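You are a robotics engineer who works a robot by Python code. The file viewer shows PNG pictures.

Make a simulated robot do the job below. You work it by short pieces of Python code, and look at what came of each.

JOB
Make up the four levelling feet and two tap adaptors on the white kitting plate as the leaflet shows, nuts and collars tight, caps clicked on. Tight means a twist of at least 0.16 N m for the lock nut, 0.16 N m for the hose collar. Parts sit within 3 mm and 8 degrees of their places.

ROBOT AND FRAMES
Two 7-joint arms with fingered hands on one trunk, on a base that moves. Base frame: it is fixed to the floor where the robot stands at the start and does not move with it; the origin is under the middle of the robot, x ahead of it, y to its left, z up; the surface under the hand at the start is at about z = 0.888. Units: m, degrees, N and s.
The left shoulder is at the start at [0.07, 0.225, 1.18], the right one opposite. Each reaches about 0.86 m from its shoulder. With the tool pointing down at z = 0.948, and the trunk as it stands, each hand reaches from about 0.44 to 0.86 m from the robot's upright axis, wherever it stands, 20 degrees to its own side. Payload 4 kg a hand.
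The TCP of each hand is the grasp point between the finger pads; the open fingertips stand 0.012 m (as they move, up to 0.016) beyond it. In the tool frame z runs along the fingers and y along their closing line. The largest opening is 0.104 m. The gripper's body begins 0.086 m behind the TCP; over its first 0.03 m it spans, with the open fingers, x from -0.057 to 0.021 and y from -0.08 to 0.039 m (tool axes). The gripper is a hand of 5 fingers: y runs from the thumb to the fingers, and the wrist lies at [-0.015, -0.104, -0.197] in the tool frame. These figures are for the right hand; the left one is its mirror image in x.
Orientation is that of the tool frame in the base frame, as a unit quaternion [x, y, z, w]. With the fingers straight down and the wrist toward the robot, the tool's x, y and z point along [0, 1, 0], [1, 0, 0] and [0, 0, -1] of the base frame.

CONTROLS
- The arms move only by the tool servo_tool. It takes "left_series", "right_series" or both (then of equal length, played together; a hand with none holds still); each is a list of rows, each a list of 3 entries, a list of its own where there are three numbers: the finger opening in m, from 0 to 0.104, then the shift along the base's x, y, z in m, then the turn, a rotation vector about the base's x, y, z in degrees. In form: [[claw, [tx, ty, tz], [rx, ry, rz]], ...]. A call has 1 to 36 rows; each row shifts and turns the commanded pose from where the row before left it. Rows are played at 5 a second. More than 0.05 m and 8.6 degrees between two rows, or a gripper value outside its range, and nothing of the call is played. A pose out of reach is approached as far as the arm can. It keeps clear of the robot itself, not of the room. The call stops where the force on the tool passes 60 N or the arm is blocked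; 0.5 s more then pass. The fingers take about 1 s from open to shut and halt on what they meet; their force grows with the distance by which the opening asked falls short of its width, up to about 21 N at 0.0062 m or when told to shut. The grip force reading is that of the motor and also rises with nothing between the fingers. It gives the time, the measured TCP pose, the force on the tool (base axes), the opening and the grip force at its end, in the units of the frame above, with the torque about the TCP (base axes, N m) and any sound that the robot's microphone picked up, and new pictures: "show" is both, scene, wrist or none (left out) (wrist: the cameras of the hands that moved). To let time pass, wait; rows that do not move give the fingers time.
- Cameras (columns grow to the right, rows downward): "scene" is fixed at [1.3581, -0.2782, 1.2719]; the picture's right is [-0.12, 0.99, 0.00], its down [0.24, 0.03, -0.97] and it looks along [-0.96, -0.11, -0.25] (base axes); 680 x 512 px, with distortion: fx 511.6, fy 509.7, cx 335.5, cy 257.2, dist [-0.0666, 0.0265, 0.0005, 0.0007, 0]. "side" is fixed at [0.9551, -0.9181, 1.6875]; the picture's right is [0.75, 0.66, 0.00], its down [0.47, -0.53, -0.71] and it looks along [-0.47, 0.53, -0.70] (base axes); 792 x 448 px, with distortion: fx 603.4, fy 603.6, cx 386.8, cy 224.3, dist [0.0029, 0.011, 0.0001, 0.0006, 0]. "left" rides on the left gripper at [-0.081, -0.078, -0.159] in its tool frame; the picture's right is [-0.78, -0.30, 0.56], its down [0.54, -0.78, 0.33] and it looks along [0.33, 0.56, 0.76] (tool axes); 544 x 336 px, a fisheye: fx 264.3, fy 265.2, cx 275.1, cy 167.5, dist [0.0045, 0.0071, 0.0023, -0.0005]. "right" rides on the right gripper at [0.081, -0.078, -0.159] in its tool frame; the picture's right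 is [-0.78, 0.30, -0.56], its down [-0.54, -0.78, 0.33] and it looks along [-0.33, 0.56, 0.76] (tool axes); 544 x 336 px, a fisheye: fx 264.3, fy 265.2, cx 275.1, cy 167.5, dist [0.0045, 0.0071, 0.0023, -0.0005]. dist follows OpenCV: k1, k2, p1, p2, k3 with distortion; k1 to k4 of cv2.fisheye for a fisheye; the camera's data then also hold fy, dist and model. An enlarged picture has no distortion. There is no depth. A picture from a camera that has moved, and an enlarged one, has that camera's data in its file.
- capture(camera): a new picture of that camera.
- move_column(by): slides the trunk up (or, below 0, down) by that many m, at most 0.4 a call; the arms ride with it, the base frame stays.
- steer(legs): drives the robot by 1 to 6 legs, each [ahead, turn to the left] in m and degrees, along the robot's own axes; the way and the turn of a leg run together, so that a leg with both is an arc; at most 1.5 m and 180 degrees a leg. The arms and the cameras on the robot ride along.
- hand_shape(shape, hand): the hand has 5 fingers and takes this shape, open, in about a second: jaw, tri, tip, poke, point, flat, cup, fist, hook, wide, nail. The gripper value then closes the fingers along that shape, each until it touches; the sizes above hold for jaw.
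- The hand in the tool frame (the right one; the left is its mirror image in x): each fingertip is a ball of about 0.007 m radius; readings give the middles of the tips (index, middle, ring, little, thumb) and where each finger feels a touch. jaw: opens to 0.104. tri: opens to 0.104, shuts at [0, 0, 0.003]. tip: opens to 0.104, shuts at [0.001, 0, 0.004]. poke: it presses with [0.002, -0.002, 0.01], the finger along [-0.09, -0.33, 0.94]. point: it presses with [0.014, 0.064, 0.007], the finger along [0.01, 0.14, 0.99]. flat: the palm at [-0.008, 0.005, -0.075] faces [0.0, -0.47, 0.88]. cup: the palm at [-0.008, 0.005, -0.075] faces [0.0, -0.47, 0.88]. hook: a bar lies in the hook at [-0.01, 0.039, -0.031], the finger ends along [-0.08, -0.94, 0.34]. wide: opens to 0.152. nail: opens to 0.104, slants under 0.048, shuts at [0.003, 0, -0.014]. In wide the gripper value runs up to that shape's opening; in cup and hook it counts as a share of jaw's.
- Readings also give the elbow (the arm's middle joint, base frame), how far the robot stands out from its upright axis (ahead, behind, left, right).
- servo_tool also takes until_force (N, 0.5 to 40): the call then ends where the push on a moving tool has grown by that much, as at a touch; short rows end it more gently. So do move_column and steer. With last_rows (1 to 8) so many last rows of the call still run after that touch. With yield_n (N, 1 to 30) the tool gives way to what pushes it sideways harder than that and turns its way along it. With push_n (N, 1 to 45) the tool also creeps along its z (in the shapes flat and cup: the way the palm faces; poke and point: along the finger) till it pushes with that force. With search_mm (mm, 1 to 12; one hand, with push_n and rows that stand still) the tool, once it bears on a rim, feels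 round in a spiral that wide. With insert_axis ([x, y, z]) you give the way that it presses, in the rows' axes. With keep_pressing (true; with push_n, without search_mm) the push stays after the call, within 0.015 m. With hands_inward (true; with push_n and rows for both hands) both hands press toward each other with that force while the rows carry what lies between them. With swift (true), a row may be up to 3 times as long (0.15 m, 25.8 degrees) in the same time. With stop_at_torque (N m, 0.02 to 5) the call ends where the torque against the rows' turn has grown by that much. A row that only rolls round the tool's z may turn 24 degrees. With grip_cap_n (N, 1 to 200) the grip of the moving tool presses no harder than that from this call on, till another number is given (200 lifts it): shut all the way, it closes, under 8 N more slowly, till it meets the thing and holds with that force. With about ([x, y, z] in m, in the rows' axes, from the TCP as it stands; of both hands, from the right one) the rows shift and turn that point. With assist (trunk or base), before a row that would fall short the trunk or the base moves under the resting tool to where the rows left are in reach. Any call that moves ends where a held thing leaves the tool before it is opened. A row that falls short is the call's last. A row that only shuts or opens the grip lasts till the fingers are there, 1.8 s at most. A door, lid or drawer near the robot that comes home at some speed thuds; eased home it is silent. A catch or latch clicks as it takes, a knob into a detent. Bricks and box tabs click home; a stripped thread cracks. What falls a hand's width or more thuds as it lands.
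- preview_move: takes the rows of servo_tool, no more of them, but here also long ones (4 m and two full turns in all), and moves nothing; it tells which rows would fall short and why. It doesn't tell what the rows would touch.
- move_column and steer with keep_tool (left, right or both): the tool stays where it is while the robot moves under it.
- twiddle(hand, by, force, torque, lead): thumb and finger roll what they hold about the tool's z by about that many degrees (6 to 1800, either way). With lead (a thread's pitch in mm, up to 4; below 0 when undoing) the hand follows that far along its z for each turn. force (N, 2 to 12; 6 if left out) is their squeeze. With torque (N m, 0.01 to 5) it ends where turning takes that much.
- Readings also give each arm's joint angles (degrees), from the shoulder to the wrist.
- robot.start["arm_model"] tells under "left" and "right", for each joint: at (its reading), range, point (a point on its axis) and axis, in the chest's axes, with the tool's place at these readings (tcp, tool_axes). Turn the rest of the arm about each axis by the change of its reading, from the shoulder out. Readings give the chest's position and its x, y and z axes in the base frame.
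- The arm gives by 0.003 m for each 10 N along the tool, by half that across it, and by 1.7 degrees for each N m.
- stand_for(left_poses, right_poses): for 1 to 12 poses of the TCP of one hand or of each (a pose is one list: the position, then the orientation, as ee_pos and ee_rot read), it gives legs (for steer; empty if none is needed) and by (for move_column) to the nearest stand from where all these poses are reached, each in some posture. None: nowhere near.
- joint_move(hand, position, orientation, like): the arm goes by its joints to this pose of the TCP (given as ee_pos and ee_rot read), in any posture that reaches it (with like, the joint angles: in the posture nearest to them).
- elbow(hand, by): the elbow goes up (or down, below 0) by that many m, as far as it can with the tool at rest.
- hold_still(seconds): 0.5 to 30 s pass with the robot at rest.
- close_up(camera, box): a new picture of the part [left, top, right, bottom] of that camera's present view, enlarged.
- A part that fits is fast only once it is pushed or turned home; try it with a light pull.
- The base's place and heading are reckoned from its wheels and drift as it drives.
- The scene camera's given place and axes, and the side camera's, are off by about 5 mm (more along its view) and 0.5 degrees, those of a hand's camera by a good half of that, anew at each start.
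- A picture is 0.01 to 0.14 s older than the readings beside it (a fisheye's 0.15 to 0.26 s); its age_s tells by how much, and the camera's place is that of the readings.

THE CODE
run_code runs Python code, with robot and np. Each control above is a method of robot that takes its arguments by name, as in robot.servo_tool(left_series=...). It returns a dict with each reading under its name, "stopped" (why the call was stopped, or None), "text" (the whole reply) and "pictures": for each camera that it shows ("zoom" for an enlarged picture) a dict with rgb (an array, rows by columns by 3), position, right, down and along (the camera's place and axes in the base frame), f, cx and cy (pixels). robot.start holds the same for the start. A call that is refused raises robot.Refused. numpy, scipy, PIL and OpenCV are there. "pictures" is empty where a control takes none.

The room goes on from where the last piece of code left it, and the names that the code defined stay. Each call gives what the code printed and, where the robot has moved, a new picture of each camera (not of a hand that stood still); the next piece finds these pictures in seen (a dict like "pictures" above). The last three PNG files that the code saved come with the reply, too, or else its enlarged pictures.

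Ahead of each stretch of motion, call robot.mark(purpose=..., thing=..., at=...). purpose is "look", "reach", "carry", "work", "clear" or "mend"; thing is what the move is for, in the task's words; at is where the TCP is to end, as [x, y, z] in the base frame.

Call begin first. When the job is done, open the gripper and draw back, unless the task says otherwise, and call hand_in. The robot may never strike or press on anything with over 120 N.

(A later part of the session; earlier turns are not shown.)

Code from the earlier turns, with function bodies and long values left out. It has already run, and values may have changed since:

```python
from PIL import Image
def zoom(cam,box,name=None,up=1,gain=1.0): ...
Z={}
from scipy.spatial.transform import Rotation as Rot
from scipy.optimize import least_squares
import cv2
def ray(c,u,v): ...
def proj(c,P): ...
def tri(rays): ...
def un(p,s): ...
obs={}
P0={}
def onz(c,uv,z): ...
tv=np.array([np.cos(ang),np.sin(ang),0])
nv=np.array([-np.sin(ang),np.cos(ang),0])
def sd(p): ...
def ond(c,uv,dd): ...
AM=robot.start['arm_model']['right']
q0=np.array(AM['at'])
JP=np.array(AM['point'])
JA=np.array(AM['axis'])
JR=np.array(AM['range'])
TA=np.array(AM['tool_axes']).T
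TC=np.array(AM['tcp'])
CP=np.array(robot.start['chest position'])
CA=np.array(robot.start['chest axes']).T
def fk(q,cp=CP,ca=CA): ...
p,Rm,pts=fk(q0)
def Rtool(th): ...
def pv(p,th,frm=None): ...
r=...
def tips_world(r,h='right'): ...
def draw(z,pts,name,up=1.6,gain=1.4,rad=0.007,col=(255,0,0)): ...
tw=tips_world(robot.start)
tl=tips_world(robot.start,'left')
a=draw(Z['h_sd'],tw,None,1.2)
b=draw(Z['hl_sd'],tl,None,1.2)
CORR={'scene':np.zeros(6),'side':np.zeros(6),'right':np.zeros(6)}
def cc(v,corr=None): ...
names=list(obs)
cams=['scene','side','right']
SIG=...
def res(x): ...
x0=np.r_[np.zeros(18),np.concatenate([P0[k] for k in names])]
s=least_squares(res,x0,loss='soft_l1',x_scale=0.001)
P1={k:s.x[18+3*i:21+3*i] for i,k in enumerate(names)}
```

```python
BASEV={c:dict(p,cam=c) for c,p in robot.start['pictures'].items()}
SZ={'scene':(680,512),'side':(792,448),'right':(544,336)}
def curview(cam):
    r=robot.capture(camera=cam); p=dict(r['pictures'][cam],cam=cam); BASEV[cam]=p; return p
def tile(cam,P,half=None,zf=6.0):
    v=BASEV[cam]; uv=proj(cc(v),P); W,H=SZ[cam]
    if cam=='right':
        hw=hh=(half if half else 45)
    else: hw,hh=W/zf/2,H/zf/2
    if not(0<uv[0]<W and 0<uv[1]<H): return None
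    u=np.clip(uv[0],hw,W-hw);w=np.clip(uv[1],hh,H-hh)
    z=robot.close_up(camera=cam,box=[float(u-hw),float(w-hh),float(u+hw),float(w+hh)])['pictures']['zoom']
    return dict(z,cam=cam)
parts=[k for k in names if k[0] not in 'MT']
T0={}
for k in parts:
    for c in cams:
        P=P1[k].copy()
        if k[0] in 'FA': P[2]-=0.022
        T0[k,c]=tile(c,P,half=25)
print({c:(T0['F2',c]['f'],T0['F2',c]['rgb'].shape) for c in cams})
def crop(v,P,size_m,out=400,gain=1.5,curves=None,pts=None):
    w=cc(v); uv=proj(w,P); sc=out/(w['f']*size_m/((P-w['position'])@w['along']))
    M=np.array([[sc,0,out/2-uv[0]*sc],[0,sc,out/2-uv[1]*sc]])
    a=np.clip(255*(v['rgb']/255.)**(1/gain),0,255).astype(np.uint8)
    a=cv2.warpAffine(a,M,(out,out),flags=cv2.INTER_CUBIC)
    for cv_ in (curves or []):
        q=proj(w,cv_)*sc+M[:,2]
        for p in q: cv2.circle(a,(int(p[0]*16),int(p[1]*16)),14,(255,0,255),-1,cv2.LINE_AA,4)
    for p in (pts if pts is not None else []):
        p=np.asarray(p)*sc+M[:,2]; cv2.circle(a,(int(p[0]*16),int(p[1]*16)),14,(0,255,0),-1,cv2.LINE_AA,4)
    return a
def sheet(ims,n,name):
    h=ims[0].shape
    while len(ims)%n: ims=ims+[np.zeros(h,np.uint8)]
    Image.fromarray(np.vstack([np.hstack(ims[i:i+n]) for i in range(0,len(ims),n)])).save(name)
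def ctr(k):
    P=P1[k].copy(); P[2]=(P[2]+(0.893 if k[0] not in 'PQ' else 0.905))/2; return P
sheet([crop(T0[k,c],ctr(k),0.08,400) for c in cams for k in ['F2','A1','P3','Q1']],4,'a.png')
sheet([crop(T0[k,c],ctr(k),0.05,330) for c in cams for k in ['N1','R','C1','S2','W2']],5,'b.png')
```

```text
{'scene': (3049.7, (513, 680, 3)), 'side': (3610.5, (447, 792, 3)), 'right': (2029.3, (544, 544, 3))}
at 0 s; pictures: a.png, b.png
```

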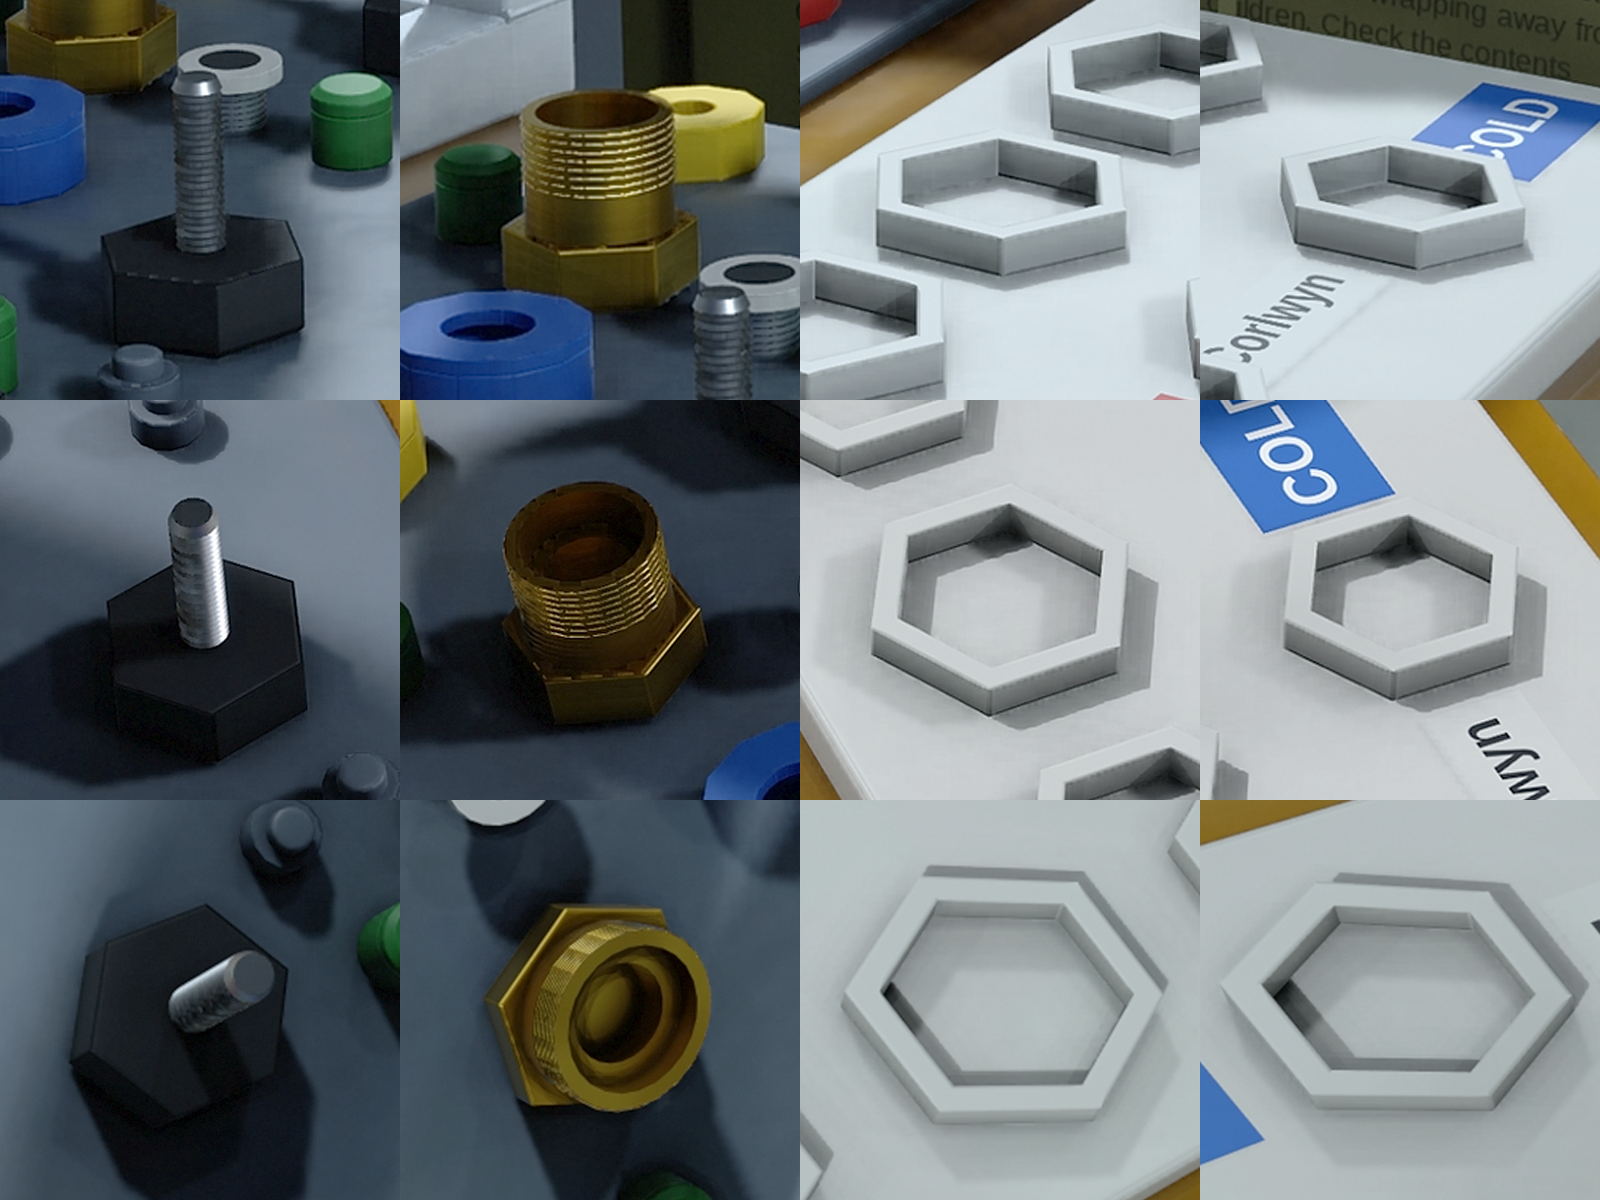

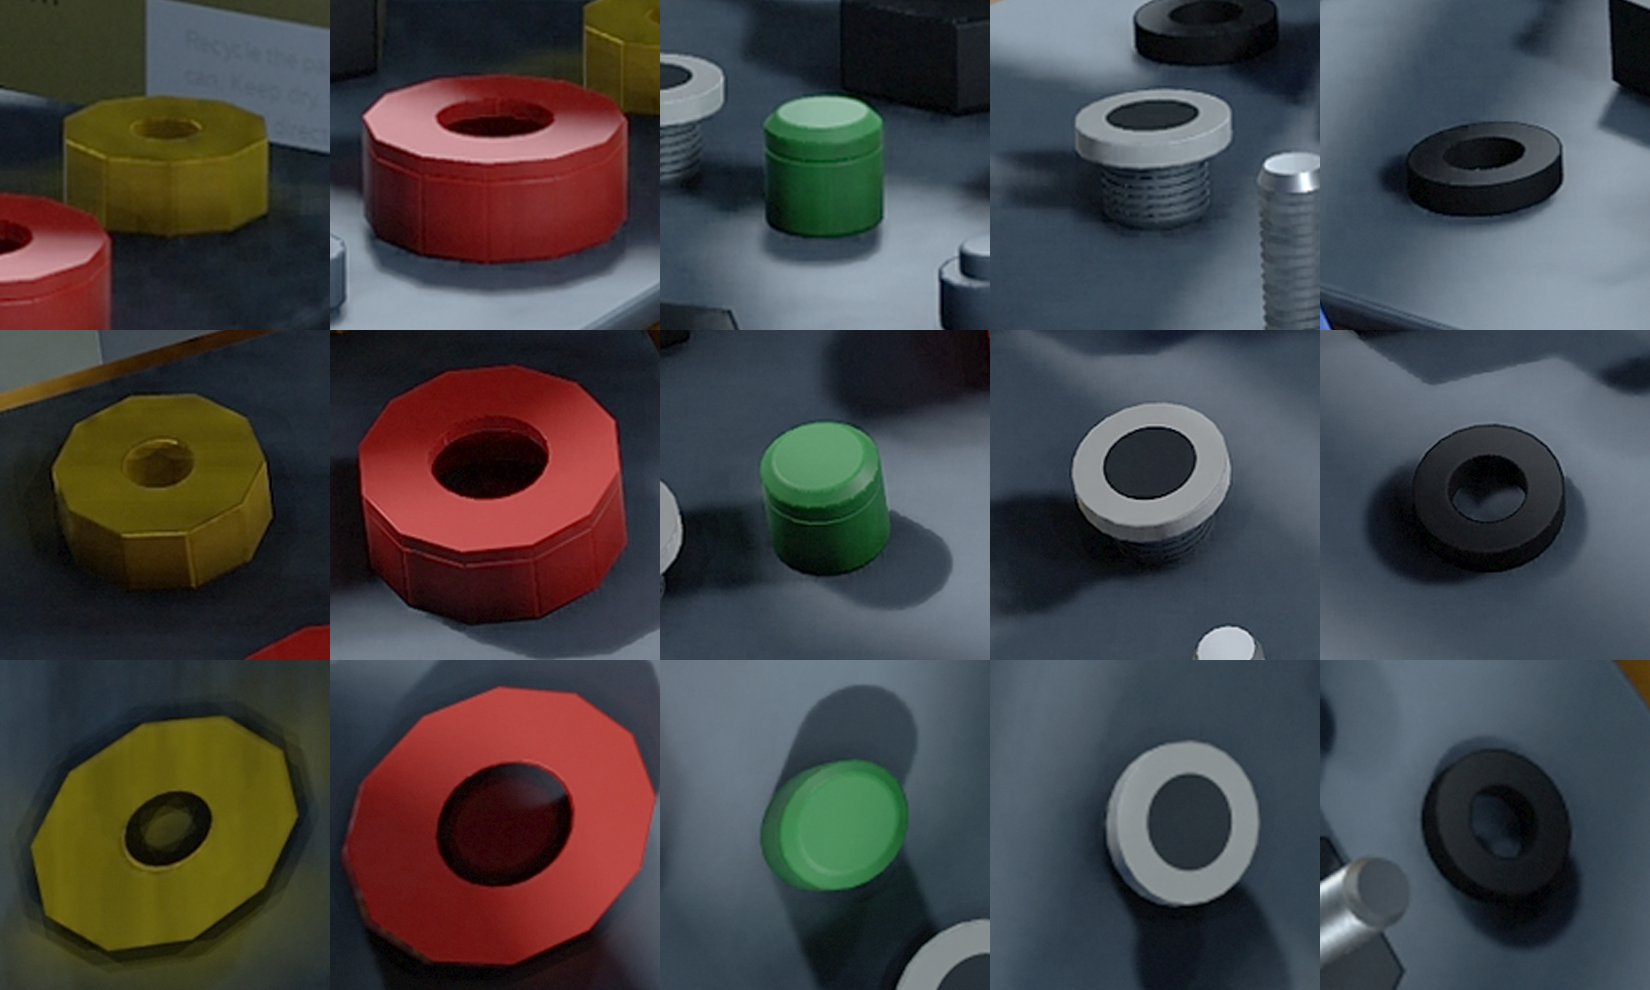

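```python
from scipy.ndimage import map_coordinates, gaussian_filter
DIM=dict(Faf=.036,Fh=.016,Fr=.005,FH=.052,Frt=.0037,
 Aaf=.034,Ah=.014,Ar=.015,AH=.039,Ari=.0122,
 NR=.016,Nh=.013,Nri=.0054, KR=.0195,Kh=.0165,Kri=.0085,
 Cr=.009,Ch=.0165,Crt=.007, Sr=.0115,SH=.0165,Sh=.004,Sri=.007,Srb=.008,
 Wr=.0113,Wh=.005,Wri=.006, Po=.046,Pi=.038,Ph=.009,Qo=.043,Qi=.035)
c30=np.cos(np.pi/6)
def shape(tp,D):
    # prisms: (n,R,zlo,zhi,use_top,use_bot,use_side), rings:(n,R,z)
    if tp=='F': return [(6,D['Faf']/2/c30,0,D['Fh'],1,1,1),(0,D['Fr'],D['Fh'],D['FH']-.0015,0,0,1)],[(0,D['Frt'],D['FH'])]
    if tp=='A': return [(6,D['Aaf']/2/c30,0,D['Ah'],1,1,1),(0,D['Ar'],D['Ah'],D['AH'],1,0,1)],[(0,D['Ari'],D['AH'])]
    if tp=='N': return [(10,D['NR'],0,D['Nh'],1,1,1)],[(0,D['Nri'],D['Nh'])]
    if tp=='K': return [(12,D['KR'],0,D['Kh'],1,1,1)],[(0,D['Kri'],D['Kh'])]
    if tp=='C': return [(0,D['Cr'],0,D['Ch']-.002,0,1,1)],[(0,D['Crt'],D['Ch'])]
    if tp=='S': return [(0,D['Srb'],0,D['SH']-D['Sh'],0,0,1),(0,D['Sr'],D['SH']-D['Sh'],D['SH'],1,1,1)],[(0,D['Sri'],D['SH'])]
    if tp=='W': return [(0,D['Wr'],0,D['Wh'],1,1,1)],[(0,D['Wri'],D['Wh'])]
    if tp=='P': return [(6,D['Po']/2/c30,0,D['Ph'],1,1,1)],[(6,D['Pi']/2/c30,D['Ph'])]
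    if tp=='Q': return [(6,D['Qo']/2/c30,0,D['Ph'],1,1,1)],[(6,D['Qi']/2/c30,D['Ph'])]
def typ(k): return 'K' if k in('R','B') else k[0]
NS={'F':6,'A':6,'N':10,'K':12,'P':6,'Q':6}
def ringpts(n,R,u):
    # u in [0,1): returns xy, tangent, outward normal
    if n==0:
        a=2*np.pi*u; nr=np.stack([np.cos(a),np.sin(a)],1); return R*nr,np.stack([-nr[:,1],nr[:,0]],1),nr
    i=np.floor(u*n);f=u*n-i;a0=2*np.pi*i/n;a1=2*np.pi*(i+1)/n
    p0=np.stack([np.cos(a0),np.sin(a0)],1);p1=np.stack([np.cos(a1),np.sin(a1)],1)
    tg=p1-p0;tg/=np.linalg.norm(tg,axis=1)[:,None]
    return R*(p0*(1-f)[:,None]+p1*f[:,None]),tg,np.stack([tg[:,1],-tg[:,0]],1)
def Rpose(ps): return (Rot.from_rotvec([ps[4],ps[5],0])*Rot.from_rotvec([0,0,ps[3]])).as_matrix()
U60=(np.arange(60)+.5)/60
def edges(tp,ps,campos,D=None):
    D=D or DIM; pr,rg=shape(tp,D); R_=Rpose(ps); cl=R_.T@(campos-ps[:3]); P=[];T=[];V=[]
    for n,R,zl,zh,ut,ub,us in pr:
        xy,tg,nr=ringpts(n,R,U60); t3=np.c_[tg,np.zeros(60)]
        fr=((cl[:2]-xy)*nr).sum(1)>0.1*np.linalg.norm(cl)
        if ut: P.append(np.c_[xy,np.full(60,zh)]);T.append(t3);V.append(np.ones(60,bool))
        if ub: P.append(np.c_[xy,np.full(60,zl)]);T.append(t3);V.append(fr)
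        if us:
            ac=np.arctan2(cl[1],cl[0]); zz=np.linspace(zl,zh,12)[1:-1]
            for sg in(1,-1):
                if n==0:
                    a=ac+sg*np.arccos(min(1,R/max(np.hypot(*cl[:2]),1e-6)))
                else:
                    aa=2*np.pi*np.arange(n)/n; pp=R*np.stack([np.cos(aa),np.sin(aa)],1)-cl[:2]
                    an=np.arctan2(-cl[0]*pp[:,1]+cl[1]*pp[:,0],-cl[:2]@pp.T); a=aa[np.argmax(sg*an)]
                P.append(np.c_[np.full(10,R*np.cos(a)),np.full(10,R*np.sin(a)),zz]);T.append(np.tile([0,0,1.],(10,1)));V.append(np.full(10,np.hypot(*cl[:2])>0.3*abs(cl[2])))
    for n,R,z in rg:
        xy,tg,nr=ringpts(n,R,U60);P.append(np.c_[xy,np.full(60,z)]);T.append(np.c_[tg,np.zeros(60)]);V.append(np.ones(60,bool))
    return np.vstack(P)@R_.T+ps[:3],np.vstack(T)@R_.T,np.concatenate(V)
def occluded(P,campos,objs,selfk=None,spheres=None):
    d=campos-P;d/=np.linalg.norm(d,axis=1)[:,None]
    ss=np.r_[np.arange(.002,.03,.001),np.arange(.03,.16,.003)]
    X=P[:,None,:]+d[:,None,:]*ss[None,:,None]; occ=np.zeros(len(P),bool)
    for k,ps in objs.items():
        if np.linalg.norm(ps[:2]-P[0,:2])>0.22: continue
        L=(X-ps[:3])@Rpose(ps); r=np.hypot(L[...,0],L[...,1]); mg=-.0003 if k==selfk else .0008
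        pr,rg=shape(typ(k),DIM)
        for n,R,zl,zh,*_ in pr:
            Rr=R*(np.cos(np.pi/n) if n and k==selfk else 1)
            ins=(r<Rr+mg)&(L[...,2]>zl+.0002)&(L[...,2]<zh+mg)
            if k!=selfk and typ(k) in 'PQAWNK': ins&=r>rg[0][1]*(c30 if rg[0][0] else 1)-mg
            occ|=ins.any(1)
    for c_,r_ in (spheres or []):
        w=c_-P; tt=(w*d).sum(1); occ|=(tt>0)&(np.linalg.norm(w-tt[:,None]*d,axis=1)<r_)
    return occ
def prep(v):
    if 'g' not in v: v['g']=np.stack([gaussian_filter((v['rgb'][...,i]/255.)**0.6,1.0) for i in range(3)],0).astype(np.float32)
    return v['g']
def search(v,k,ps,wmm,objs=None,thr=0.006):
    w=cc(v);P,T,V=edges(typ(k),ps,w['position'])
    V=V&~occluded(P,w['position'],dict(objs or {},**{k:ps}),k,v.get('sph'))
    uv=proj(w,P);tg=proj(w,P+T*1e-4)-uv;tg/=np.linalg.norm(tg,axis=1)[:,None]+1e-12;nr=np.stack([-tg[:,1],tg[:,0]],1)
    pxm=w['f']/((ps[:3]-w['position'])@w['along']); W=max(2.5,wmm*1e-3*pxm); H_,W_=v['rgb'].shape[:2]
    V&=(uv[:,0]>W+2)&(uv[:,0]<W_-W-3)&(uv[:,1]>W+2)&(uv[:,1]<H_-W-3)
    off=np.arange(-W-1,W+1.01,0.5);g=prep(v);prof=0
    for dt in(-1.5,0,1.5):
        S=uv[:,None,:]+nr[:,None,:]*off[None,:,None]+tg[:,None,:]*dt
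        prof=prof+np.stack([map_coordinates(g[i],[S[...,1],S[...,0]],order=1,mode='nearest') for i in range(3)],-1)/3
    gr=np.linalg.norm(prof[:,2:]-prof[:,:-2],axis=2)/np.sqrt(3);o=off[1:-1]
    pk=np.zeros_like(gr);pk[:,1:-1]=np.where((gr[:,1:-1]>=gr[:,2:])&(gr[:,1:-1]>=gr[:,:-2]),gr[:,1:-1],0)
    sc=np.sqrt(pk)*np.exp(-.5*(o/W)**2*1.5);j=np.clip(sc.argmax(1),1,len(o)-2);ii=np.arange(len(P))
    a,b,c_=gr[ii,j-1],gr[ii,j],gr[ii,j+1];dl=np.clip(.5*(a-c_)/(a-2*b+c_-1e-12),-1,1)*.5
    V&=(pk[ii,j]>thr)
    return dict(v=v,k=k,idx=np.where(V)[0],q=(uv+nr*(o[j]+dl)[:,None])[V],n=nr[V],w=np.clip(b[V]/0.03,0.3,1),pxm=pxm,score=np.sqrt(pk[ii,j])[V].sum())
def eres(m,ps,D=None,corr=None,w=None):
    w=w or cc(m['v'],corr);P,_,_=edges(typ(m['k']),ps,w['position'],D)
    return ((proj(w,P[m['idx']])-m['q'])*m['n']).sum(1)*m['w']
def fitobj(k,ps,views,free=(0,1,2,3),ws=(2,1.2,.8,.6),objs=None,verbose=False):
    ps=np.array(ps,float);free=[i for i in free if not(i==3 and typ(k) not in NS)]
    views=[v for v in views if v is not None]
    for wm in ws:
        ms=[search(v,k,ps,wm,objs) for v in views];W_=[cc(v) for v in views];p0=ps.copy()
        def f(x):
            p=p0.copy();p[free]+=x
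            return np.concatenate([eres(m,p,w=w)/max(1,m['pxm']/4500) for m,w in zip(ms,W_)]+[x/np.array([.01,.01,.01,.5,.3,.3])[free]])
        s=least_squares(f,np.zeros(len(free)),loss='cauchy',f_scale=max(.6,wm*.8),x_scale=np.array([.001,.001,.001,.05,.05,.05])[free]);ps[free]+=s.x
    rr=[eres(m,ps) for m in ms]
    info=[(m['v']['cam'],len(r),round(float(np.median(np.abs(r/m['w']))/m['pxm']*1e3),2) if len(r) else None) for m,r in zip(ms,rr)]
    if verbose: print(k,ps[:3],np.degrees(ps[3:]).round(1),info)
    return ps,sum((np.abs(r/m['w'])<m['pxm']*.00025+.3).sum() for m,r in zip(ms,rr))
def show(k,ps,v,size=0.07,out=400,objs=None,gain=1.5,others=()):
    w=cc(v);cs=[]
    for kk,pp in [(k,ps)]+list(others):
        P,T,V=edges(typ(kk),pp,w['position']);V&=~occluded(P,w['position'],dict(objs or {},**{kk:pp}),kk,v.get('sph'));cs.append(P[V])
    return crop(v,ps[:3]+[0,0,HT(k)/2],size,out,gain,curves=cs)
def HT(k): return DIM[{'F':'FH','A':'AH','N':'Nh','K':'Kh','C':'Ch','S':'SH','W':'Wh','P':'Ph','Q':'Ph'}[typ(k)]]
OB={k:np.r_[P1[k][:2],P1[k][2]-HT(k),0,0,0] for k in parts if k[0]!='G'}
HID={('A2','scene'),('N4','scene'),('N3','right')}
import time;t0=time.time()
for k in OB:
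    vs=[T0[k,c] for c in cams if (k,c) not in HID]
    if typ(k) in NS:
        best=None
        for y in np.linspace(0,2*np.pi/NS[typ(k)],4,endpoint=False):
            p=OB[k].copy();p[3]=y;p,sc=fitobj(k,p,vs,ws=(2,1.2,.8))
            if best is None or sc>best[1]: best=(p,sc)
        OB[k]=best[0]
    OB[k],_=fitobj(k,OB[k],vs,objs=OB,verbose=True)
print(time.time()-t0)
```

```text
F1 [ 0.2761 -0.475   0.8932] [-0.7  0.   0. ] [('scene', 177, 0.22), ('side', 153, 0.26), ('right', 75, 0.28)]
F2 [ 0.442  -0.4958  0.893 ] [27.1  0.   0. ] [('scene', 178, 0.12), ('side', 156, 0.22), ('right', 83, 0.26)]
F3 [ 0.5298 -0.5348  0.8932] [52.2  0.   0. ] [('scene', 175, 0.2), ('side', 158, 0.24), ('right', 94, 0.31)]
F4 [ 0.4786 -0.6198  0.893 ] [56.8  0.   0. ] [('scene', 159, 0.2), ('side', 153, 0.26), ('right', 106, 0.24)]
N1 [ 0.2829 -0.4069  0.8918] [9. 0. 0.] [('scene', 149, 0.22), ('side', 155, 0.32), ('right', 120, 0.13)]
N2 [ 0.212  -0.5562  0.8921] [37.2  0.   0. ] [('scene', 100, 0.07), ('side', 163, 0.06)]
N3 [ 0.4122 -0.6552  0.8925] [23.7  0.   0. ] [('scene', 103, 0.14), ('side', 170, 0.14)]
N4 [ 0.5292 -0.6888  0.8935] [28.8  0.   0. ] [('side', 168, 0.1), ('right', 88, 0.4)]
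R [ 0.3465 -0.4273  0.8925] [25.1  0.   0. ] [('scene', 156, 0.2), ('side', 154, 0.26), ('right', 64, 0.23)]
B [ 0.3648 -0.5601  0.8928] [4.3 0.  0. ] [('scene', 149, 0.25), ('side', 146, 0.22), ('right', 124, 0.24)]
C1 [ 0.3438 -0.4847  0.8934] [0. 0. 0.] [('scene', 108, 0.12), ('side', 107, 0.17), ('right', 27, 0.29)]
C2 [ 0.2647 -0.5886  0.8937] [0. 0. 0.] [('scene', 85, 0.25), ('side', 103, 0.12), ('right', 53, 0.15)]
C3 [ 0.48   -0.5334  0.8937] [0. 0. 0.] [('scene', 83, 0.14), ('side', 105, 0.1), ('right', 41, 0.27)]
C4 [ 0.5938 -0.5144  0.8936] [0. 0. 0.] [('scene', 108, 0.12), ('side', 106, 0.09), ('right', 48, 0.43)]
S1 [ 0.329  -0.515   0.8927] [0. 0. 0.] [('scene', 153, 0.12), ('side', 173, 0.08), ('right', 67, 0.13)]
S2 [ 0.4216 -0.5901  0.8928] [0. 0. 0.] [('scene', 184, 0.09), ('side', 171, 0.07), ('right', 84, 0.44)]
W1 [ 0.3457 -0.6058  0.8933] [0. 0. 0.] [('scene', 162, 0.1), ('side', 167, 0.07), ('right', 89, 0.22)]
W2 [ 0.5762 -0.5627  0.8933] [0. 0. 0.] [('scene', 167, 0.1), ('side', 165, 0.19), ('right', 91, 0.33)]
A1 [ 0.2964 -0.5555  0.8926] [-9.2  0.   0. ] [('scene', 175, 0.46), ('side', 208, 0.33), ('right', 188, 0.15)]
A2 [ 0.5545 -0.625   0.8928] [46.3  0.   0. ] [('side', 190, 0.11), ('right', 131, 0.3)]
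P1 [ 0.363  -0.2984  0.9032] [0. 0. 0.] [('scene', 125, 0.31), ('side', 120, 0.37), ('right', 66, 0.3)]
P2 [ 0.4293 -0.3276  0.9037] [-1.  0.  0.] [('scene', 128, 0.32), ('side', 109, 0.28), ('right', 81, 0.25)]
P3 [ 0.4953 -0.3565  0.9038] [-1.4  0.   0. ] [('scene', 126, 0.3), ('side', 103, 0.29), ('right', 73, 0.3)]
P4 [ 0.5614 -0.3858  0.9041] [14.5  0.   0. ] [('scene', 119, 0.32), ('side', 101, 0.31), ('right', 78, 0.28)]
Q1 [ 0.4398 -0.2434  0.9035] [5.6 0.  0. ] [('scene', 134, 0.32), ('side', 117, 0.29), ('right', 84, 0.1)]
Q2 [ 0.5499 -0.2932  0.9038] [10.6  0.   0. ] [('scene', 130, 0.25), ('side', 109, 0.34), ('right', 80, 0.26)]
73.1885313987732
at 0 s; pictures: none, as the robot has not moved
```

```python
from scipy.sparse import lil_matrix
DK={'F':['Faf','Fh','Fr','FH','Frt'],'A':['Aaf','Ah','Ar','AH','Ari'],'N':['NR','Nh','Nri'],'K':['KR','Kh','Kri'],'C':['Cr','Ch','Crt'],'S':['Sr','SH','Sh','Sri','Srb'],'W':['Wr','Wh','Wri'],'P':['Po','Pi','Ph'],'Q':['Qo','Qi','Ph']}
ZL={'mat':0.893,'plate':0.9036}
def joint(pairs,wm,dims=True,camfree=cams,zprior=(0.893,0.001),viewnoise=True,iters=4):
    """pairs: list of (k,view). Gauss-Newton w/ robust weights. per-shot pose noise for hand views via v['shot']"""
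    ms=[search(v,k,OB[k],wm,OB) for k,v in pairs if v is not None];ms=[m for m in ms if len(m['idx'])>15]
    ks=sorted({m['k'] for m in ms});idx={};x=[];sig=[];x0=[]
    def add(n,val,s,mu=None): idx[n]=len(x);x.append(val);sig.append(s);x0.append(val if mu is None else mu)
    for c in cams:
        for i in range(6): add((c,i),CORR[c][i],SIG[c][i] if c in camfree else 1e-7,0 if c in camfree else None)
    for d in DIM: add(d,DIM[d],.002 if dims else 1e-7)
    add('mat',ZL['mat'],zprior[1],zprior[0]);add('plate',ZL['plate'],.01)
    for k in ks:
        for i in(0,1,3): add((k,i),OB[k][i],.02 if i<3 else .3)
    for sh in sorted({m['v'].get('shot',0) for m in ms if m['v']['cam']=='right'}):
        for i in range(6): add(('shot',sh,i),SHOT.get(sh,np.zeros(6))[i],(np.radians(.05) if i<3 else .0003) if viewnoise else 1e-7,0)
    x=np.array(x);sig=np.array(sig);x0=np.array(x0)
    def one(m,x):
        k=m['k'];c=m['v']['cam'];ps=np.array([x[idx[k,0]],x[idx[k,1]],x[idx['plate' if k[0] in 'PQ' else 'mat']],x[idx[k,3]],0,0])
        co=x[idx[c,0]:idx[c,0]+6]
        if c=='right': j=idx['shot',m['v'].get('shot',0),0];co=co+x[j:j+6]
        return eres(m,ps,{d:x[idx[d]] for d in DK[typ(k)]},co)/max(1,m['pxm']/4500)
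    for it in range(iters):
        H=np.diag(1/sig**2);g=(x-x0)/sig**2;al=[]
        for m in ms:
            k=m['k'];c=m['v']['cam']
            J_=[idx[c,i] for i in range(6)]+[idx[d] for d in DK[typ(k)]]+[idx['plate' if k[0] in 'PQ' else 'mat']]+[idx[k,i] for i in(0,1,3)]
            r=one(m,x);J=[]
            for j in J_:
                xx=x.copy();xx[j]+=1e-6;J.append((one(m,xx)-r)/1e-6)
            if c=='right': J_=J_+[idx['shot',m['v'].get('shot',0),i] for i in range(6)];J=J+J[:6]
            J=np.array(J).T;wt=1/(1+(r/max(.5,wm*.8))**2)/1.5**2
            H[np.ix_(J_,J_)]+=J.T@(J*wt[:,None]);g[J_]+=J.T@(wt*r);al.append(r)
        x=x-np.linalg.solve(H,g)
    for c in cams: CORR[c]=x[idx[c,0]:idx[c,0]+6].copy()
    for d in DIM: DIM[d]=x[idx[d]]
    ZL['mat']=x[idx['mat']];ZL['plate']=x[idx['plate']]
    for k in ks: OB[k]=np.array([x[idx[k,0]],x[idx[k,1]],ZL['plate' if k[0] in 'PQ' else 'mat'],x[idx[k,3]],0,0])
    for n in idx:
        if n[0]=='shot' and n[2]==0: SHOT[n[1]]=x[idx[n]:idx[n]+6].copy()
    C=np.sqrt(np.diag(np.linalg.inv(H)))
    print('med res',np.median(np.abs(np.concatenate(al))).round(3),'sd hand cam',(C[idx['right',3]:idx['right',3]+3]*1e3).round(2))
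SHOT={}
PAIRS=[(k,T0[k,c]) for k in OB for c in cams if (k,c) not in HID and T0[k,c] is not None]
t0=time.time()
for wm in(1.5,1.0,.7,.5): joint(PAIRS,wm,iters=3)
print(time.time()-t0)
for c in cams: print(c,np.degrees(CORR[c][:3]),CORR[c][3:]*1000)
print({d:round(float(v)*1e3,2) for d,v in DIM.items()},ZL)
for k in OB: print(k,OB[k][:3],np.degrees(OB[k][3]).round(1))
sheet([show(k,OB[k],T0[k,c],.08,400,OB) for c in cams for k in ['F1','A1','P4','Q1']],4,'a.png')
sheet([show(k,OB[k],T0[k,c],.05,330,OB) for c in cams for k in ['N1','R','C1','S2','W2']],5,'b.png')
```

```text
med res 0.554 sd hand cam [1.97 2.1  2.26]
med res 0.332 sd hand cam [1.96 2.1  2.26]
med res 0.266 sd hand cam [1.96 2.1  2.26]
med res 0.241 sd hand cam [1.96 2.1  2.26]
21.27546453475952
scene [-0.301  -0.3364 -0.1111] [-1.6254  1.4044  3.1072]
side [-0.2658  0.0019 -0.1782] [-1.7093  3.1171 -3.0171]
right [ 0.2423 -0.1376  0.1691] [-1.3217 -0.9834 -0.7535]
{'Faf': 37.74, 'Fh': 16.15, 'Fr': 4.88, 'FH': 52.09, 'Frt': 3.94, 'Aaf': 34.13, 'Ah': 13.65, 'Ar': 15.02, 'AH': 37.43, 'Ari': 12.3, 'NR': 16.07, 'Nh': 11.9, 'Nri': 5.28, 'KR': 20.08, 'Kh': 15.98, 'Kri': 8.88, 'Cr': 8.97, 'Ch': 16.98, 'Crt': 6.98, 'Sr': 11.61, 'SH': 16.06, 'Sh': 4.02, 'Sri': 6.93, 'Srb': 7.83, 'Wr': 11.54, 'Wh': 5.01, 'Wri': 5.89, 'Po': 49.25, 'Pi': 39.29, 'Ph': 8.14, 'Qo': 45.28, 'Qi': 35.23} {'mat': np.float64(0.893104490043137), 'plate': np.float64(0.9048334036514328)}
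F1 [ 0.277  -0.4734  0.8931] 4.1
F2 [ 0.4432 -0.4946  0.8931] 21.1
F3 [ 0.5309 -0.5338  0.8931] 57.1
F4 [ 0.4802 -0.6188  0.8931] 62.8
N1 [ 0.2837 -0.4048  0.8931] 9.1
N2 [ 0.213  -0.5546  0.8931] 37.3
N3 [ 0.4132 -0.654   0.8931] 23.5
N4 [ 0.5296 -0.6875  0.8931] 28.6
R [ 0.3473 -0.4255  0.8931] 34.5
B [ 0.3657 -0.5581  0.8931] -2.1
C1 [ 0.3449 -0.4832  0.8931] -0.1
C2 [ 0.2655 -0.587   0.8931] 3.6
C3 [ 0.4809 -0.5322  0.8931] 1.3
C4 [ 0.5949 -0.5133  0.8931] 4.9
S1 [ 0.33   -0.5136  0.8931] -1.8
S2 [ 0.4226 -0.5888  0.8931] -2.4
W1 [ 0.3467 -0.6042  0.8931] -3.4
W2 [ 0.5773 -0.5616  0.8931] 12.2
A1 [ 0.2972 -0.5533  0.8931] -12.2
A2 [ 0.555  -0.6236  0.8931] 49.0
P1 [ 0.3643 -0.296   0.9048] 5.9
P2 [ 0.4302 -0.3254  0.9048] 6.1
P3 [ 0.4962 -0.3547  0.9048] 6.1
P4 [ 0.5622 -0.3841  0.9048] 6.1
Q1 [ 0.441  -0.2422  0.9048] 6.0
Q2 [ 0.5508 -0.2912  0.9048] 6.0
at 0 s; pictures: a.png, b.png
```

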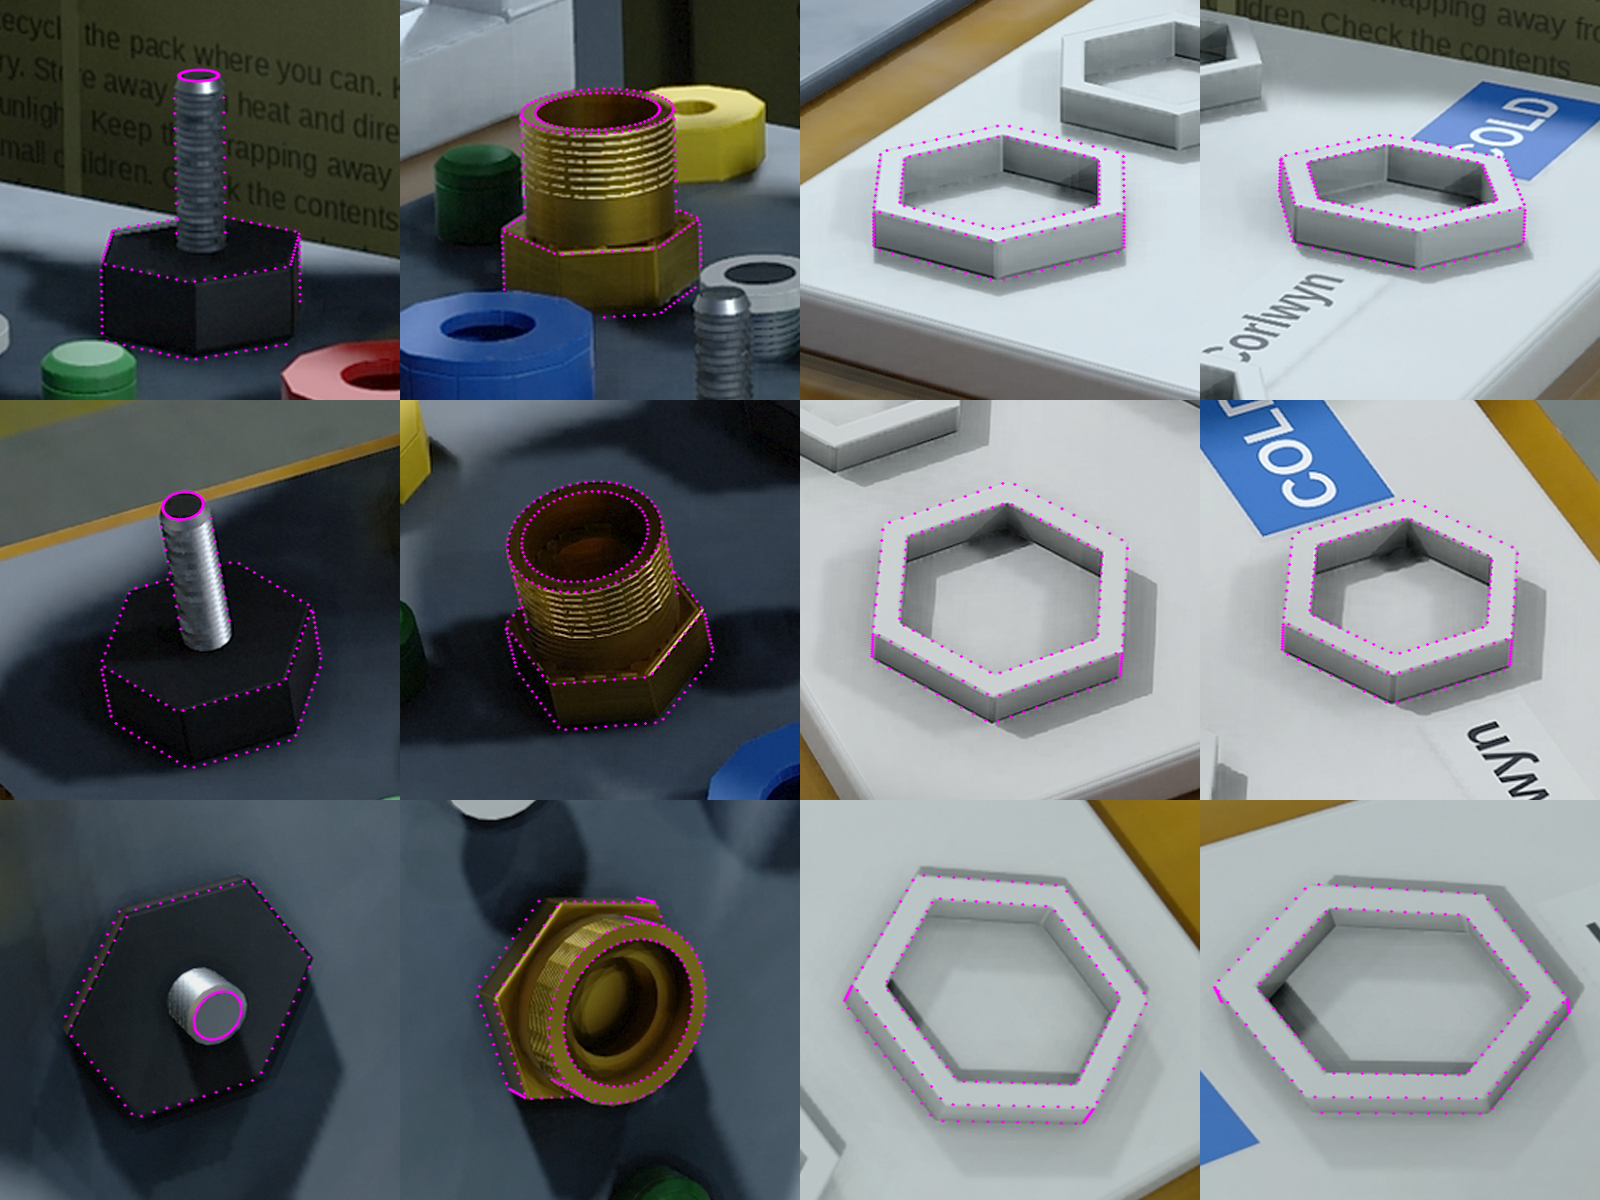

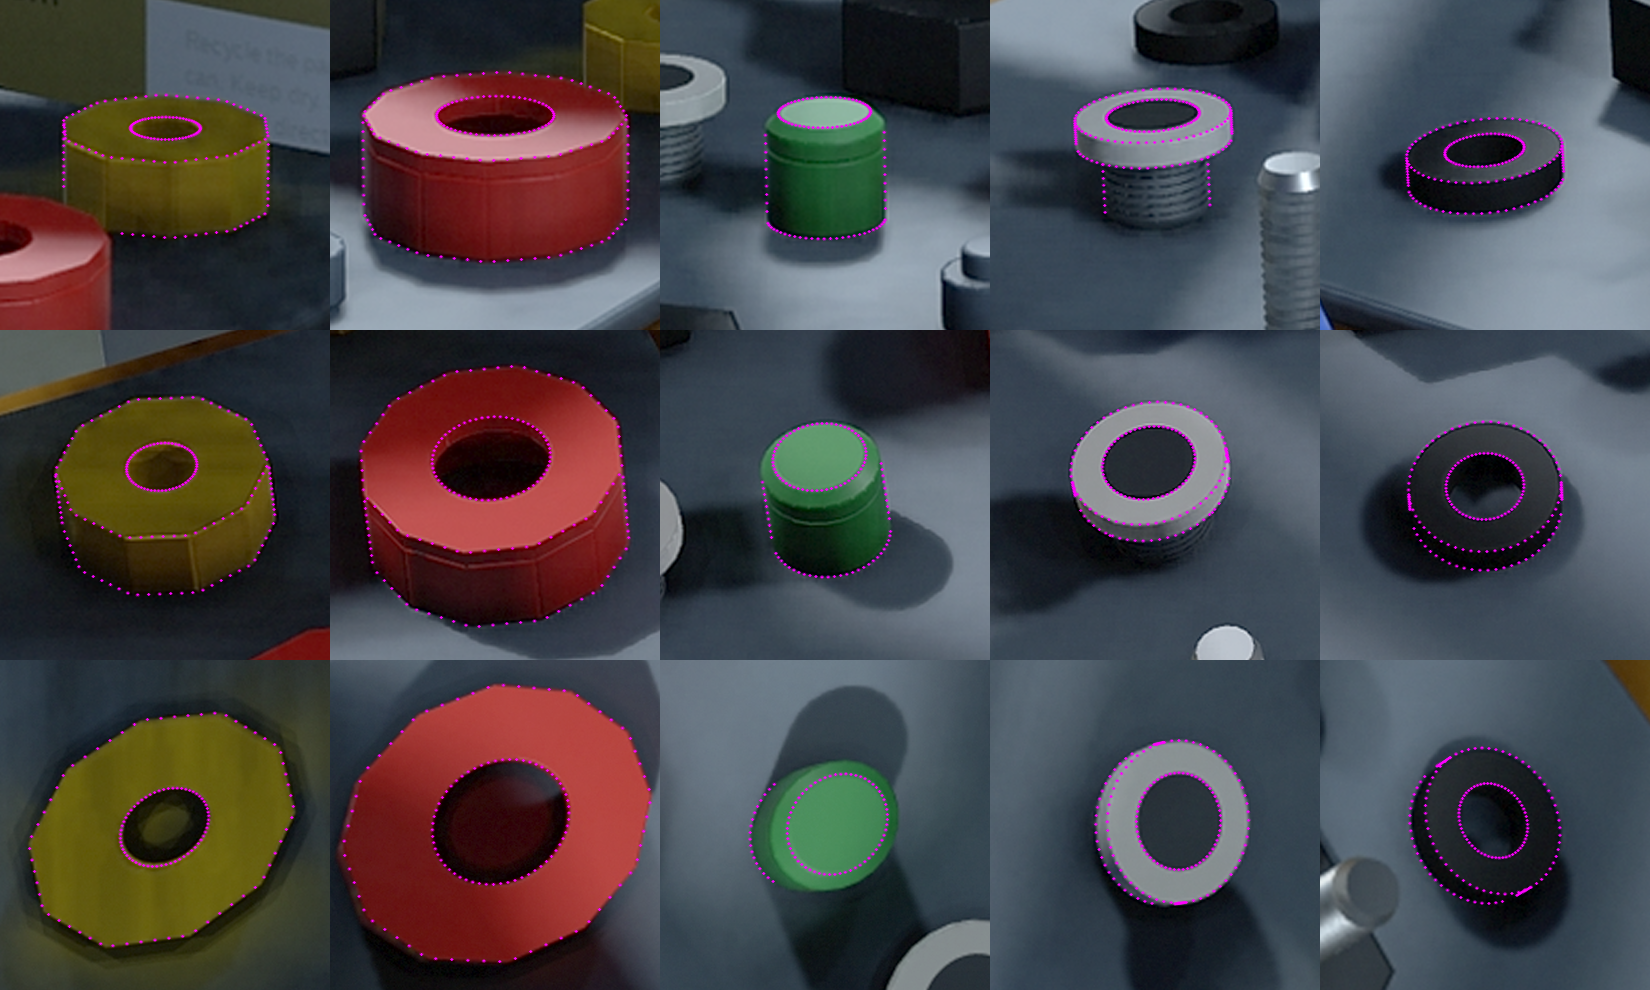

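```python
for d,v in dict(Faf=.038,Fh=.016,FH=.052,Aaf=.034,Ah=.014,AH=.0378,Ar=.015,Ari=.0122).items(): DIM[d]=v
def fk2(q,dz=0):
    p,R_,pts=fk(q); f=lambda P: CP+CA@(P-np.array([0,0,1.185]))+[0,0,dz]
    return f(p),CA@R_,np.array([f(P) for P in pts])
print(fk2(q0)[0],fk2(q0)[2][[1,3,5]])
def ik(p,R_,qi,dz,q3=None):
    def f(q):
        a,b,_=fk2(q,dz); r=[(a-p)*100,Rot.from_matrix(b@R_.T).as_rotvec()*30,(q-qi)*1e-4]
        if q3 is not None: r.append([(q[2]-q3)*.1])
        return np.concatenate(r)
    s=least_squares(f,np.clip(qi,JR[:,0]+1,JR[:,1]-1),bounds=(JR[:,0],JR[:,1]),max_nfev=60); return s.x,np.linalg.norm(s.fun[:6])
post=tv*0.383+nv*(-0.495)
def postclear(pts):
    S=[pts[1]+(pts[3]-pts[1])*a for a in np.linspace(0,1,12)]+[pts[3]+(pts[5]-pts[3])*a for a in np.linspace(0,1,12)]
    S=np.array([sd(x) for x in S]); dd=np.hypot(np.maximum(0.37-S[:,0],0),np.maximum(S[:,1]+0.48,0)); return dd.min()
for dz in (0.08,0.16):
  print('dz',dz)
  for k,th in [('P1',-84),('Q1',-84),('Q2',-84),('N1',-84),('N2',-110),('W1',-100),('N3',-100),('N4',-84),('A2',-84)]:
    out=[];q=q0.copy()
    for q3 in (0,-20,-40,-60):
        p=OB[k][:3]+[0,0,0.015]; q,e=ik(p,Rtool(th),q,dz,q3); pts=fk2(q,dz)[2]
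        out.append(f"[{'ok' if e<.05 else 'NO'} j4 {q[3]:.0f} j5 {q[4]:.0f} j6 {q[5]:.0f} j7 {q[6]:.0f} ez {pts[3][2]:.2f} cl {postclear(pts):.2f}]")
    print(k,th,' '.join(out))
```

```text
[ 0.376  -0.4857  1.2054] [[ 0.0867 -0.2514  1.175 ]
 [ 0.0104 -0.5641  1.2504]
 [ 0.273  -0.4992  1.4034]]
dz 0.08
P1 -84 [NO j4 136 j5 32 j6 -115 j7 138 ez 1.09 cl 0.06] [NO j4 135 j5 39 j6 -115 j7 146 ez 1.12 cl 0.08] [NO j4 134 j5 46 j6 -115 j7 154 ez 1.14 cl 0.10] [NO j4 133 j5 52 j6 -115 j7 161 ez 1.16 cl 0.12]
Q1 -84 [NO j4 117 j5 49 j6 -115 j7 150 ez 1.13 cl 0.18] [NO j4 116 j5 53 j6 -115 j7 155 ez 1.14 cl 0.19] [NO j4 116 j5 56 j6 -115 j7 158 ez 1.16 cl 0.20] [NO j4 116 j5 58 j6 -115 j7 160 ez 1.17 cl 0.21]
Q2 -84 [ok j4 95 j5 -52 j6 -110 j7 65 ez 0.97 cl 0.34] [NO j4 95 j5 -43 j6 -115 j7 71 ez 0.97 cl 0.34] [NO j4 94 j5 -41 j6 -115 j7 73 ez 0.97 cl 0.34] [NO j4 94 j5 -38 j6 -115 j7 75 ez 0.97 cl 0.34]
N1 -84 [NO j4 144 j5 20 j6 -115 j7 127 ez 1.11 cl 0.10] [NO j4 144 j5 25 j6 -115 j7 136 ez 1.13 cl 0.07] [NO j4 144 j5 30 j6 -113 j7 144 ez 1.16 cl 0.04] [NO j4 144 j5 33 j6 -110 j7 148 ez 1.18 cl 0.03]
N2 -110 [NO j4 131 j5 55 j6 -63 j7 172 ez 1.38 cl 0.05] [NO j4 132 j5 53 j6 -63 j7 172 ez 1.39 cl 0.05] [NO j4 133 j5 50 j6 -64 j7 172 ez 1.39 cl 0.04] [ok j4 133 j5 48 j6 -74 j7 163 ez 1.35 cl 0.05]
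W1 -100 [NO j4 111 j5 56 j6 -76 j7 140 ez 1.31 cl 0.02] [ok j4 112 j5 55 j6 -75 j7 139 ez 1.31 cl 0.02] [ok j4 112 j5 50 j6 -82 j7 133 ez 1.27 cl 0.02] [ok j4 112 j5 49 j6 -84 j7 132 ez 1.26 cl 0.02]
N3 -100 [ok j4 93 j5 27 j6 -99 j7 100 ez 1.11 cl 0.04] [ok j4 93 j5 41 j6 -91 j7 111 ez 1.17 cl 0.02] [ok j4 93 j5 45 j6 -87 j7 115 ez 1.20 cl 0.02] [ok j4 93 j5 48 j6 -85 j7 117 ez 1.21 cl 0.02]
N4 -84 [ok j4 67 j5 5 j6 -86 j7 65 ez 1.06 cl 0.12] [ok j4 67 j5 21 j6 -83 j7 76 ez 1.10 cl 0.09] [ok j4 67 j5 33 j6 -79 j7 84 ez 1.14 cl 0.07] [ok j4 67 j5 41 j6 -76 j7 90 ez 1.17 cl 0.06]
A2 -84 [ok j4 73 j5 -3 j6 -93 j7 67 ez 1.04 cl 0.16] [ok j4 73 j5 15 j6 -91 j7 80 ez 1.08 cl 0.12] [ok j4 73 j5 28 j6 -87 j7 89 ez 1.12 cl 0.09] [ok j4 73 j5 37 j6 -83 j7 95 ez 1.16 cl 0.08]
dz 0.16
P1 -84 [ok j4 124 j5 -55 j6 -97 j7 64 ez 1.02 cl 0.34] [NO j4 124 j5 -38 j6 -115 j7 82 ez 1.01 cl 0.33] [NO j4 123 j5 -37 j6 -115 j7 85 ez 1.01 cl 0.32] [NO j4 123 j5 -36 j6 -115 j7 88 ez 1.01 cl 0.31]
Q1 -84 [ok j4 108 j5 -62 j6 -98 j7 69 ez 1.04 cl 0.34] [NO j4 108 j5 -43 j6 -115 j7 83 ez 1.01 cl 0.34] [NO j4 108 j5 -42 j6 -115 j7 85 ez 1.01 cl 0.34] [NO j4 108 j5 -40 j6 -115 j7 87 ez 1.01 cl 0.34]
Q2 -84 [ok j4 87 j5 -48 j6 -101 j7 74 ez 1.04 cl 0.34] [ok j4 87 j5 -24 j6 -112 j7 90 ez 1.04 cl 0.32] [NO j4 86 j5 0 j6 -115 j7 108 ez 1.08 cl 0.26] [ok j4 87 j5 20 j6 -113 j7 123 ez 1.13 cl 0.24]
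N1 -84 [ok j4 133 j5 -17 j6 -106 j7 92 ez 1.06 cl 0.24] [ok j4 133 j5 5 j6 -109 j7 125 ez 1.14 cl 0.13] [ok j4 133 j5 15 j6 -107 j7 140 ez 1.19 cl 0.07] [ok j4 133 j5 21 j6 -104 j7 148 ez 1.21 cl 0.04]
N2 -110 [NO j4 122 j5 43 j6 -73 j7 172 ez 1.36 cl 0.01] [NO j4 123 j5 43 j6 -70 j7 172 ez 1.37 cl 0.01] [ok j4 124 j5 40 j6 -72 j7 169 ez 1.36 cl 0.03] [ok j4 124 j5 39 j6 -75 j7 166 ez 1.35 cl 0.04]
W1 -100 [ok j4 103 j5 27 j6 -91 j7 117 ez 1.19 cl 0.05] [ok j4 103 j5 37 j6 -83 j7 130 ez 1.26 cl 0.03] [ok j4 103 j5 40 j6 -80 j7 134 ez 1.28 cl 0.02] [ok j4 103 j5 42 j6 -79 j7 136 ez 1.29 cl 0.02]
N3 -100 [ok j4 85 j5 15 j6 -92 j7 96 ez 1.13 cl 0.08] [ok j4 85 j5 30 j6 -86 j7 110 ez 1.19 cl 0.04] [ok j4 85 j5 38 j6 -81 j7 117 ez 1.23 cl 0.03] [ok j4 85 j5 43 j6 -78 j7 121 ez 1.25 cl 0.02]
N4 -84 [ok j4 57 j5 1 j6 -75 j7 68 ez 1.12 cl 0.15] [ok j4 57 j5 16 j6 -73 j7 78 ez 1.15 cl 0.11] [ok j4 57 j5 28 j6 -70 j7 86 ez 1.18 cl 0.09] [ok j4 57 j5 37 j6 -67 j7 92 ez 1.21 cl 0.09]
A2 -84 [ok j4 63 j5 -6 j6 -81 j7 70 ez 1.10 cl 0.18] [ok j4 63 j5 10 j6 -81 j7 82 ez 1.13 cl 0.14] [ok j4 63 j5 23 j6 -78 j7 91 ez 1.17 cl 0.11] [ok j4 63 j5 34 j6 -74 j7 98 ez 1.20 cl 0.10]
at 0 s; pictures: none, as the robot has not moved
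```

```python
t=OB['P4'][:3]-OB['P1'][:3]; ang=np.arctan2(t[1],t[0]); print('bench angle',np.degrees(ang))
tv=np.array([np.cos(ang),np.sin(ang),0]); nv=np.array([-np.sin(ang),np.cos(ang),0])
def W(s,d,z): return tv*s+nv*d+np.array([0,0,z])
for k in OB: print(k,sd(OB[k][:3])[:2],end='; ')
a=tile('scene',W(.39,-.48,.93)); b=tile('side',W(.39,-.47,.92))
Image.fromarray(a['rgb']).resize((1360,1026),Image.LANCZOS).save('a.png');Image.fromarray(b['rgb']).resize((1584,894),Image.LANCZOS).save('b.png')
Z['pa'],Z['pb']=a,b
```

```text
bench angle -23.98640753148517
F1 [ 0.4455 -0.3199]; F2 [ 0.606  -0.2717]; F3 [ 0.702  -0.2719]; F4 [ 0.6903 -0.3702]; N1 [ 0.4237 -0.2545]; N2 [ 0.42   -0.4201]; N3 [ 0.6434 -0.4295]; N4 [ 0.7633 -0.4128]; R [ 0.4903 -0.2476]; B [ 0.561  -0.3612]; C1 [ 0.5115 -0.3012]; C2 [ 0.4812 -0.4284]; C3 [ 0.6557 -0.2907]; C4 [ 0.7522 -0.2272]; S1 [ 0.5102 -0.3351]; S2 [ 0.6254 -0.3662]; W1 [ 0.5623 -0.4111]; W2 [ 0.7557 -0.2785]; A1 [ 0.4965 -0.3847]; A2 [ 0.7605 -0.3441]; P1 [ 0.4532 -0.1223]; P2 [ 0.5254 -0.1224]; P3 [ 0.5976 -0.1224]; P4 [ 0.6698 -0.1223]; Q1 [ 0.5014 -0.042 ]; Q2 [ 0.6217 -0.0422];
at 0 s; pictures: a.png, b.png
```

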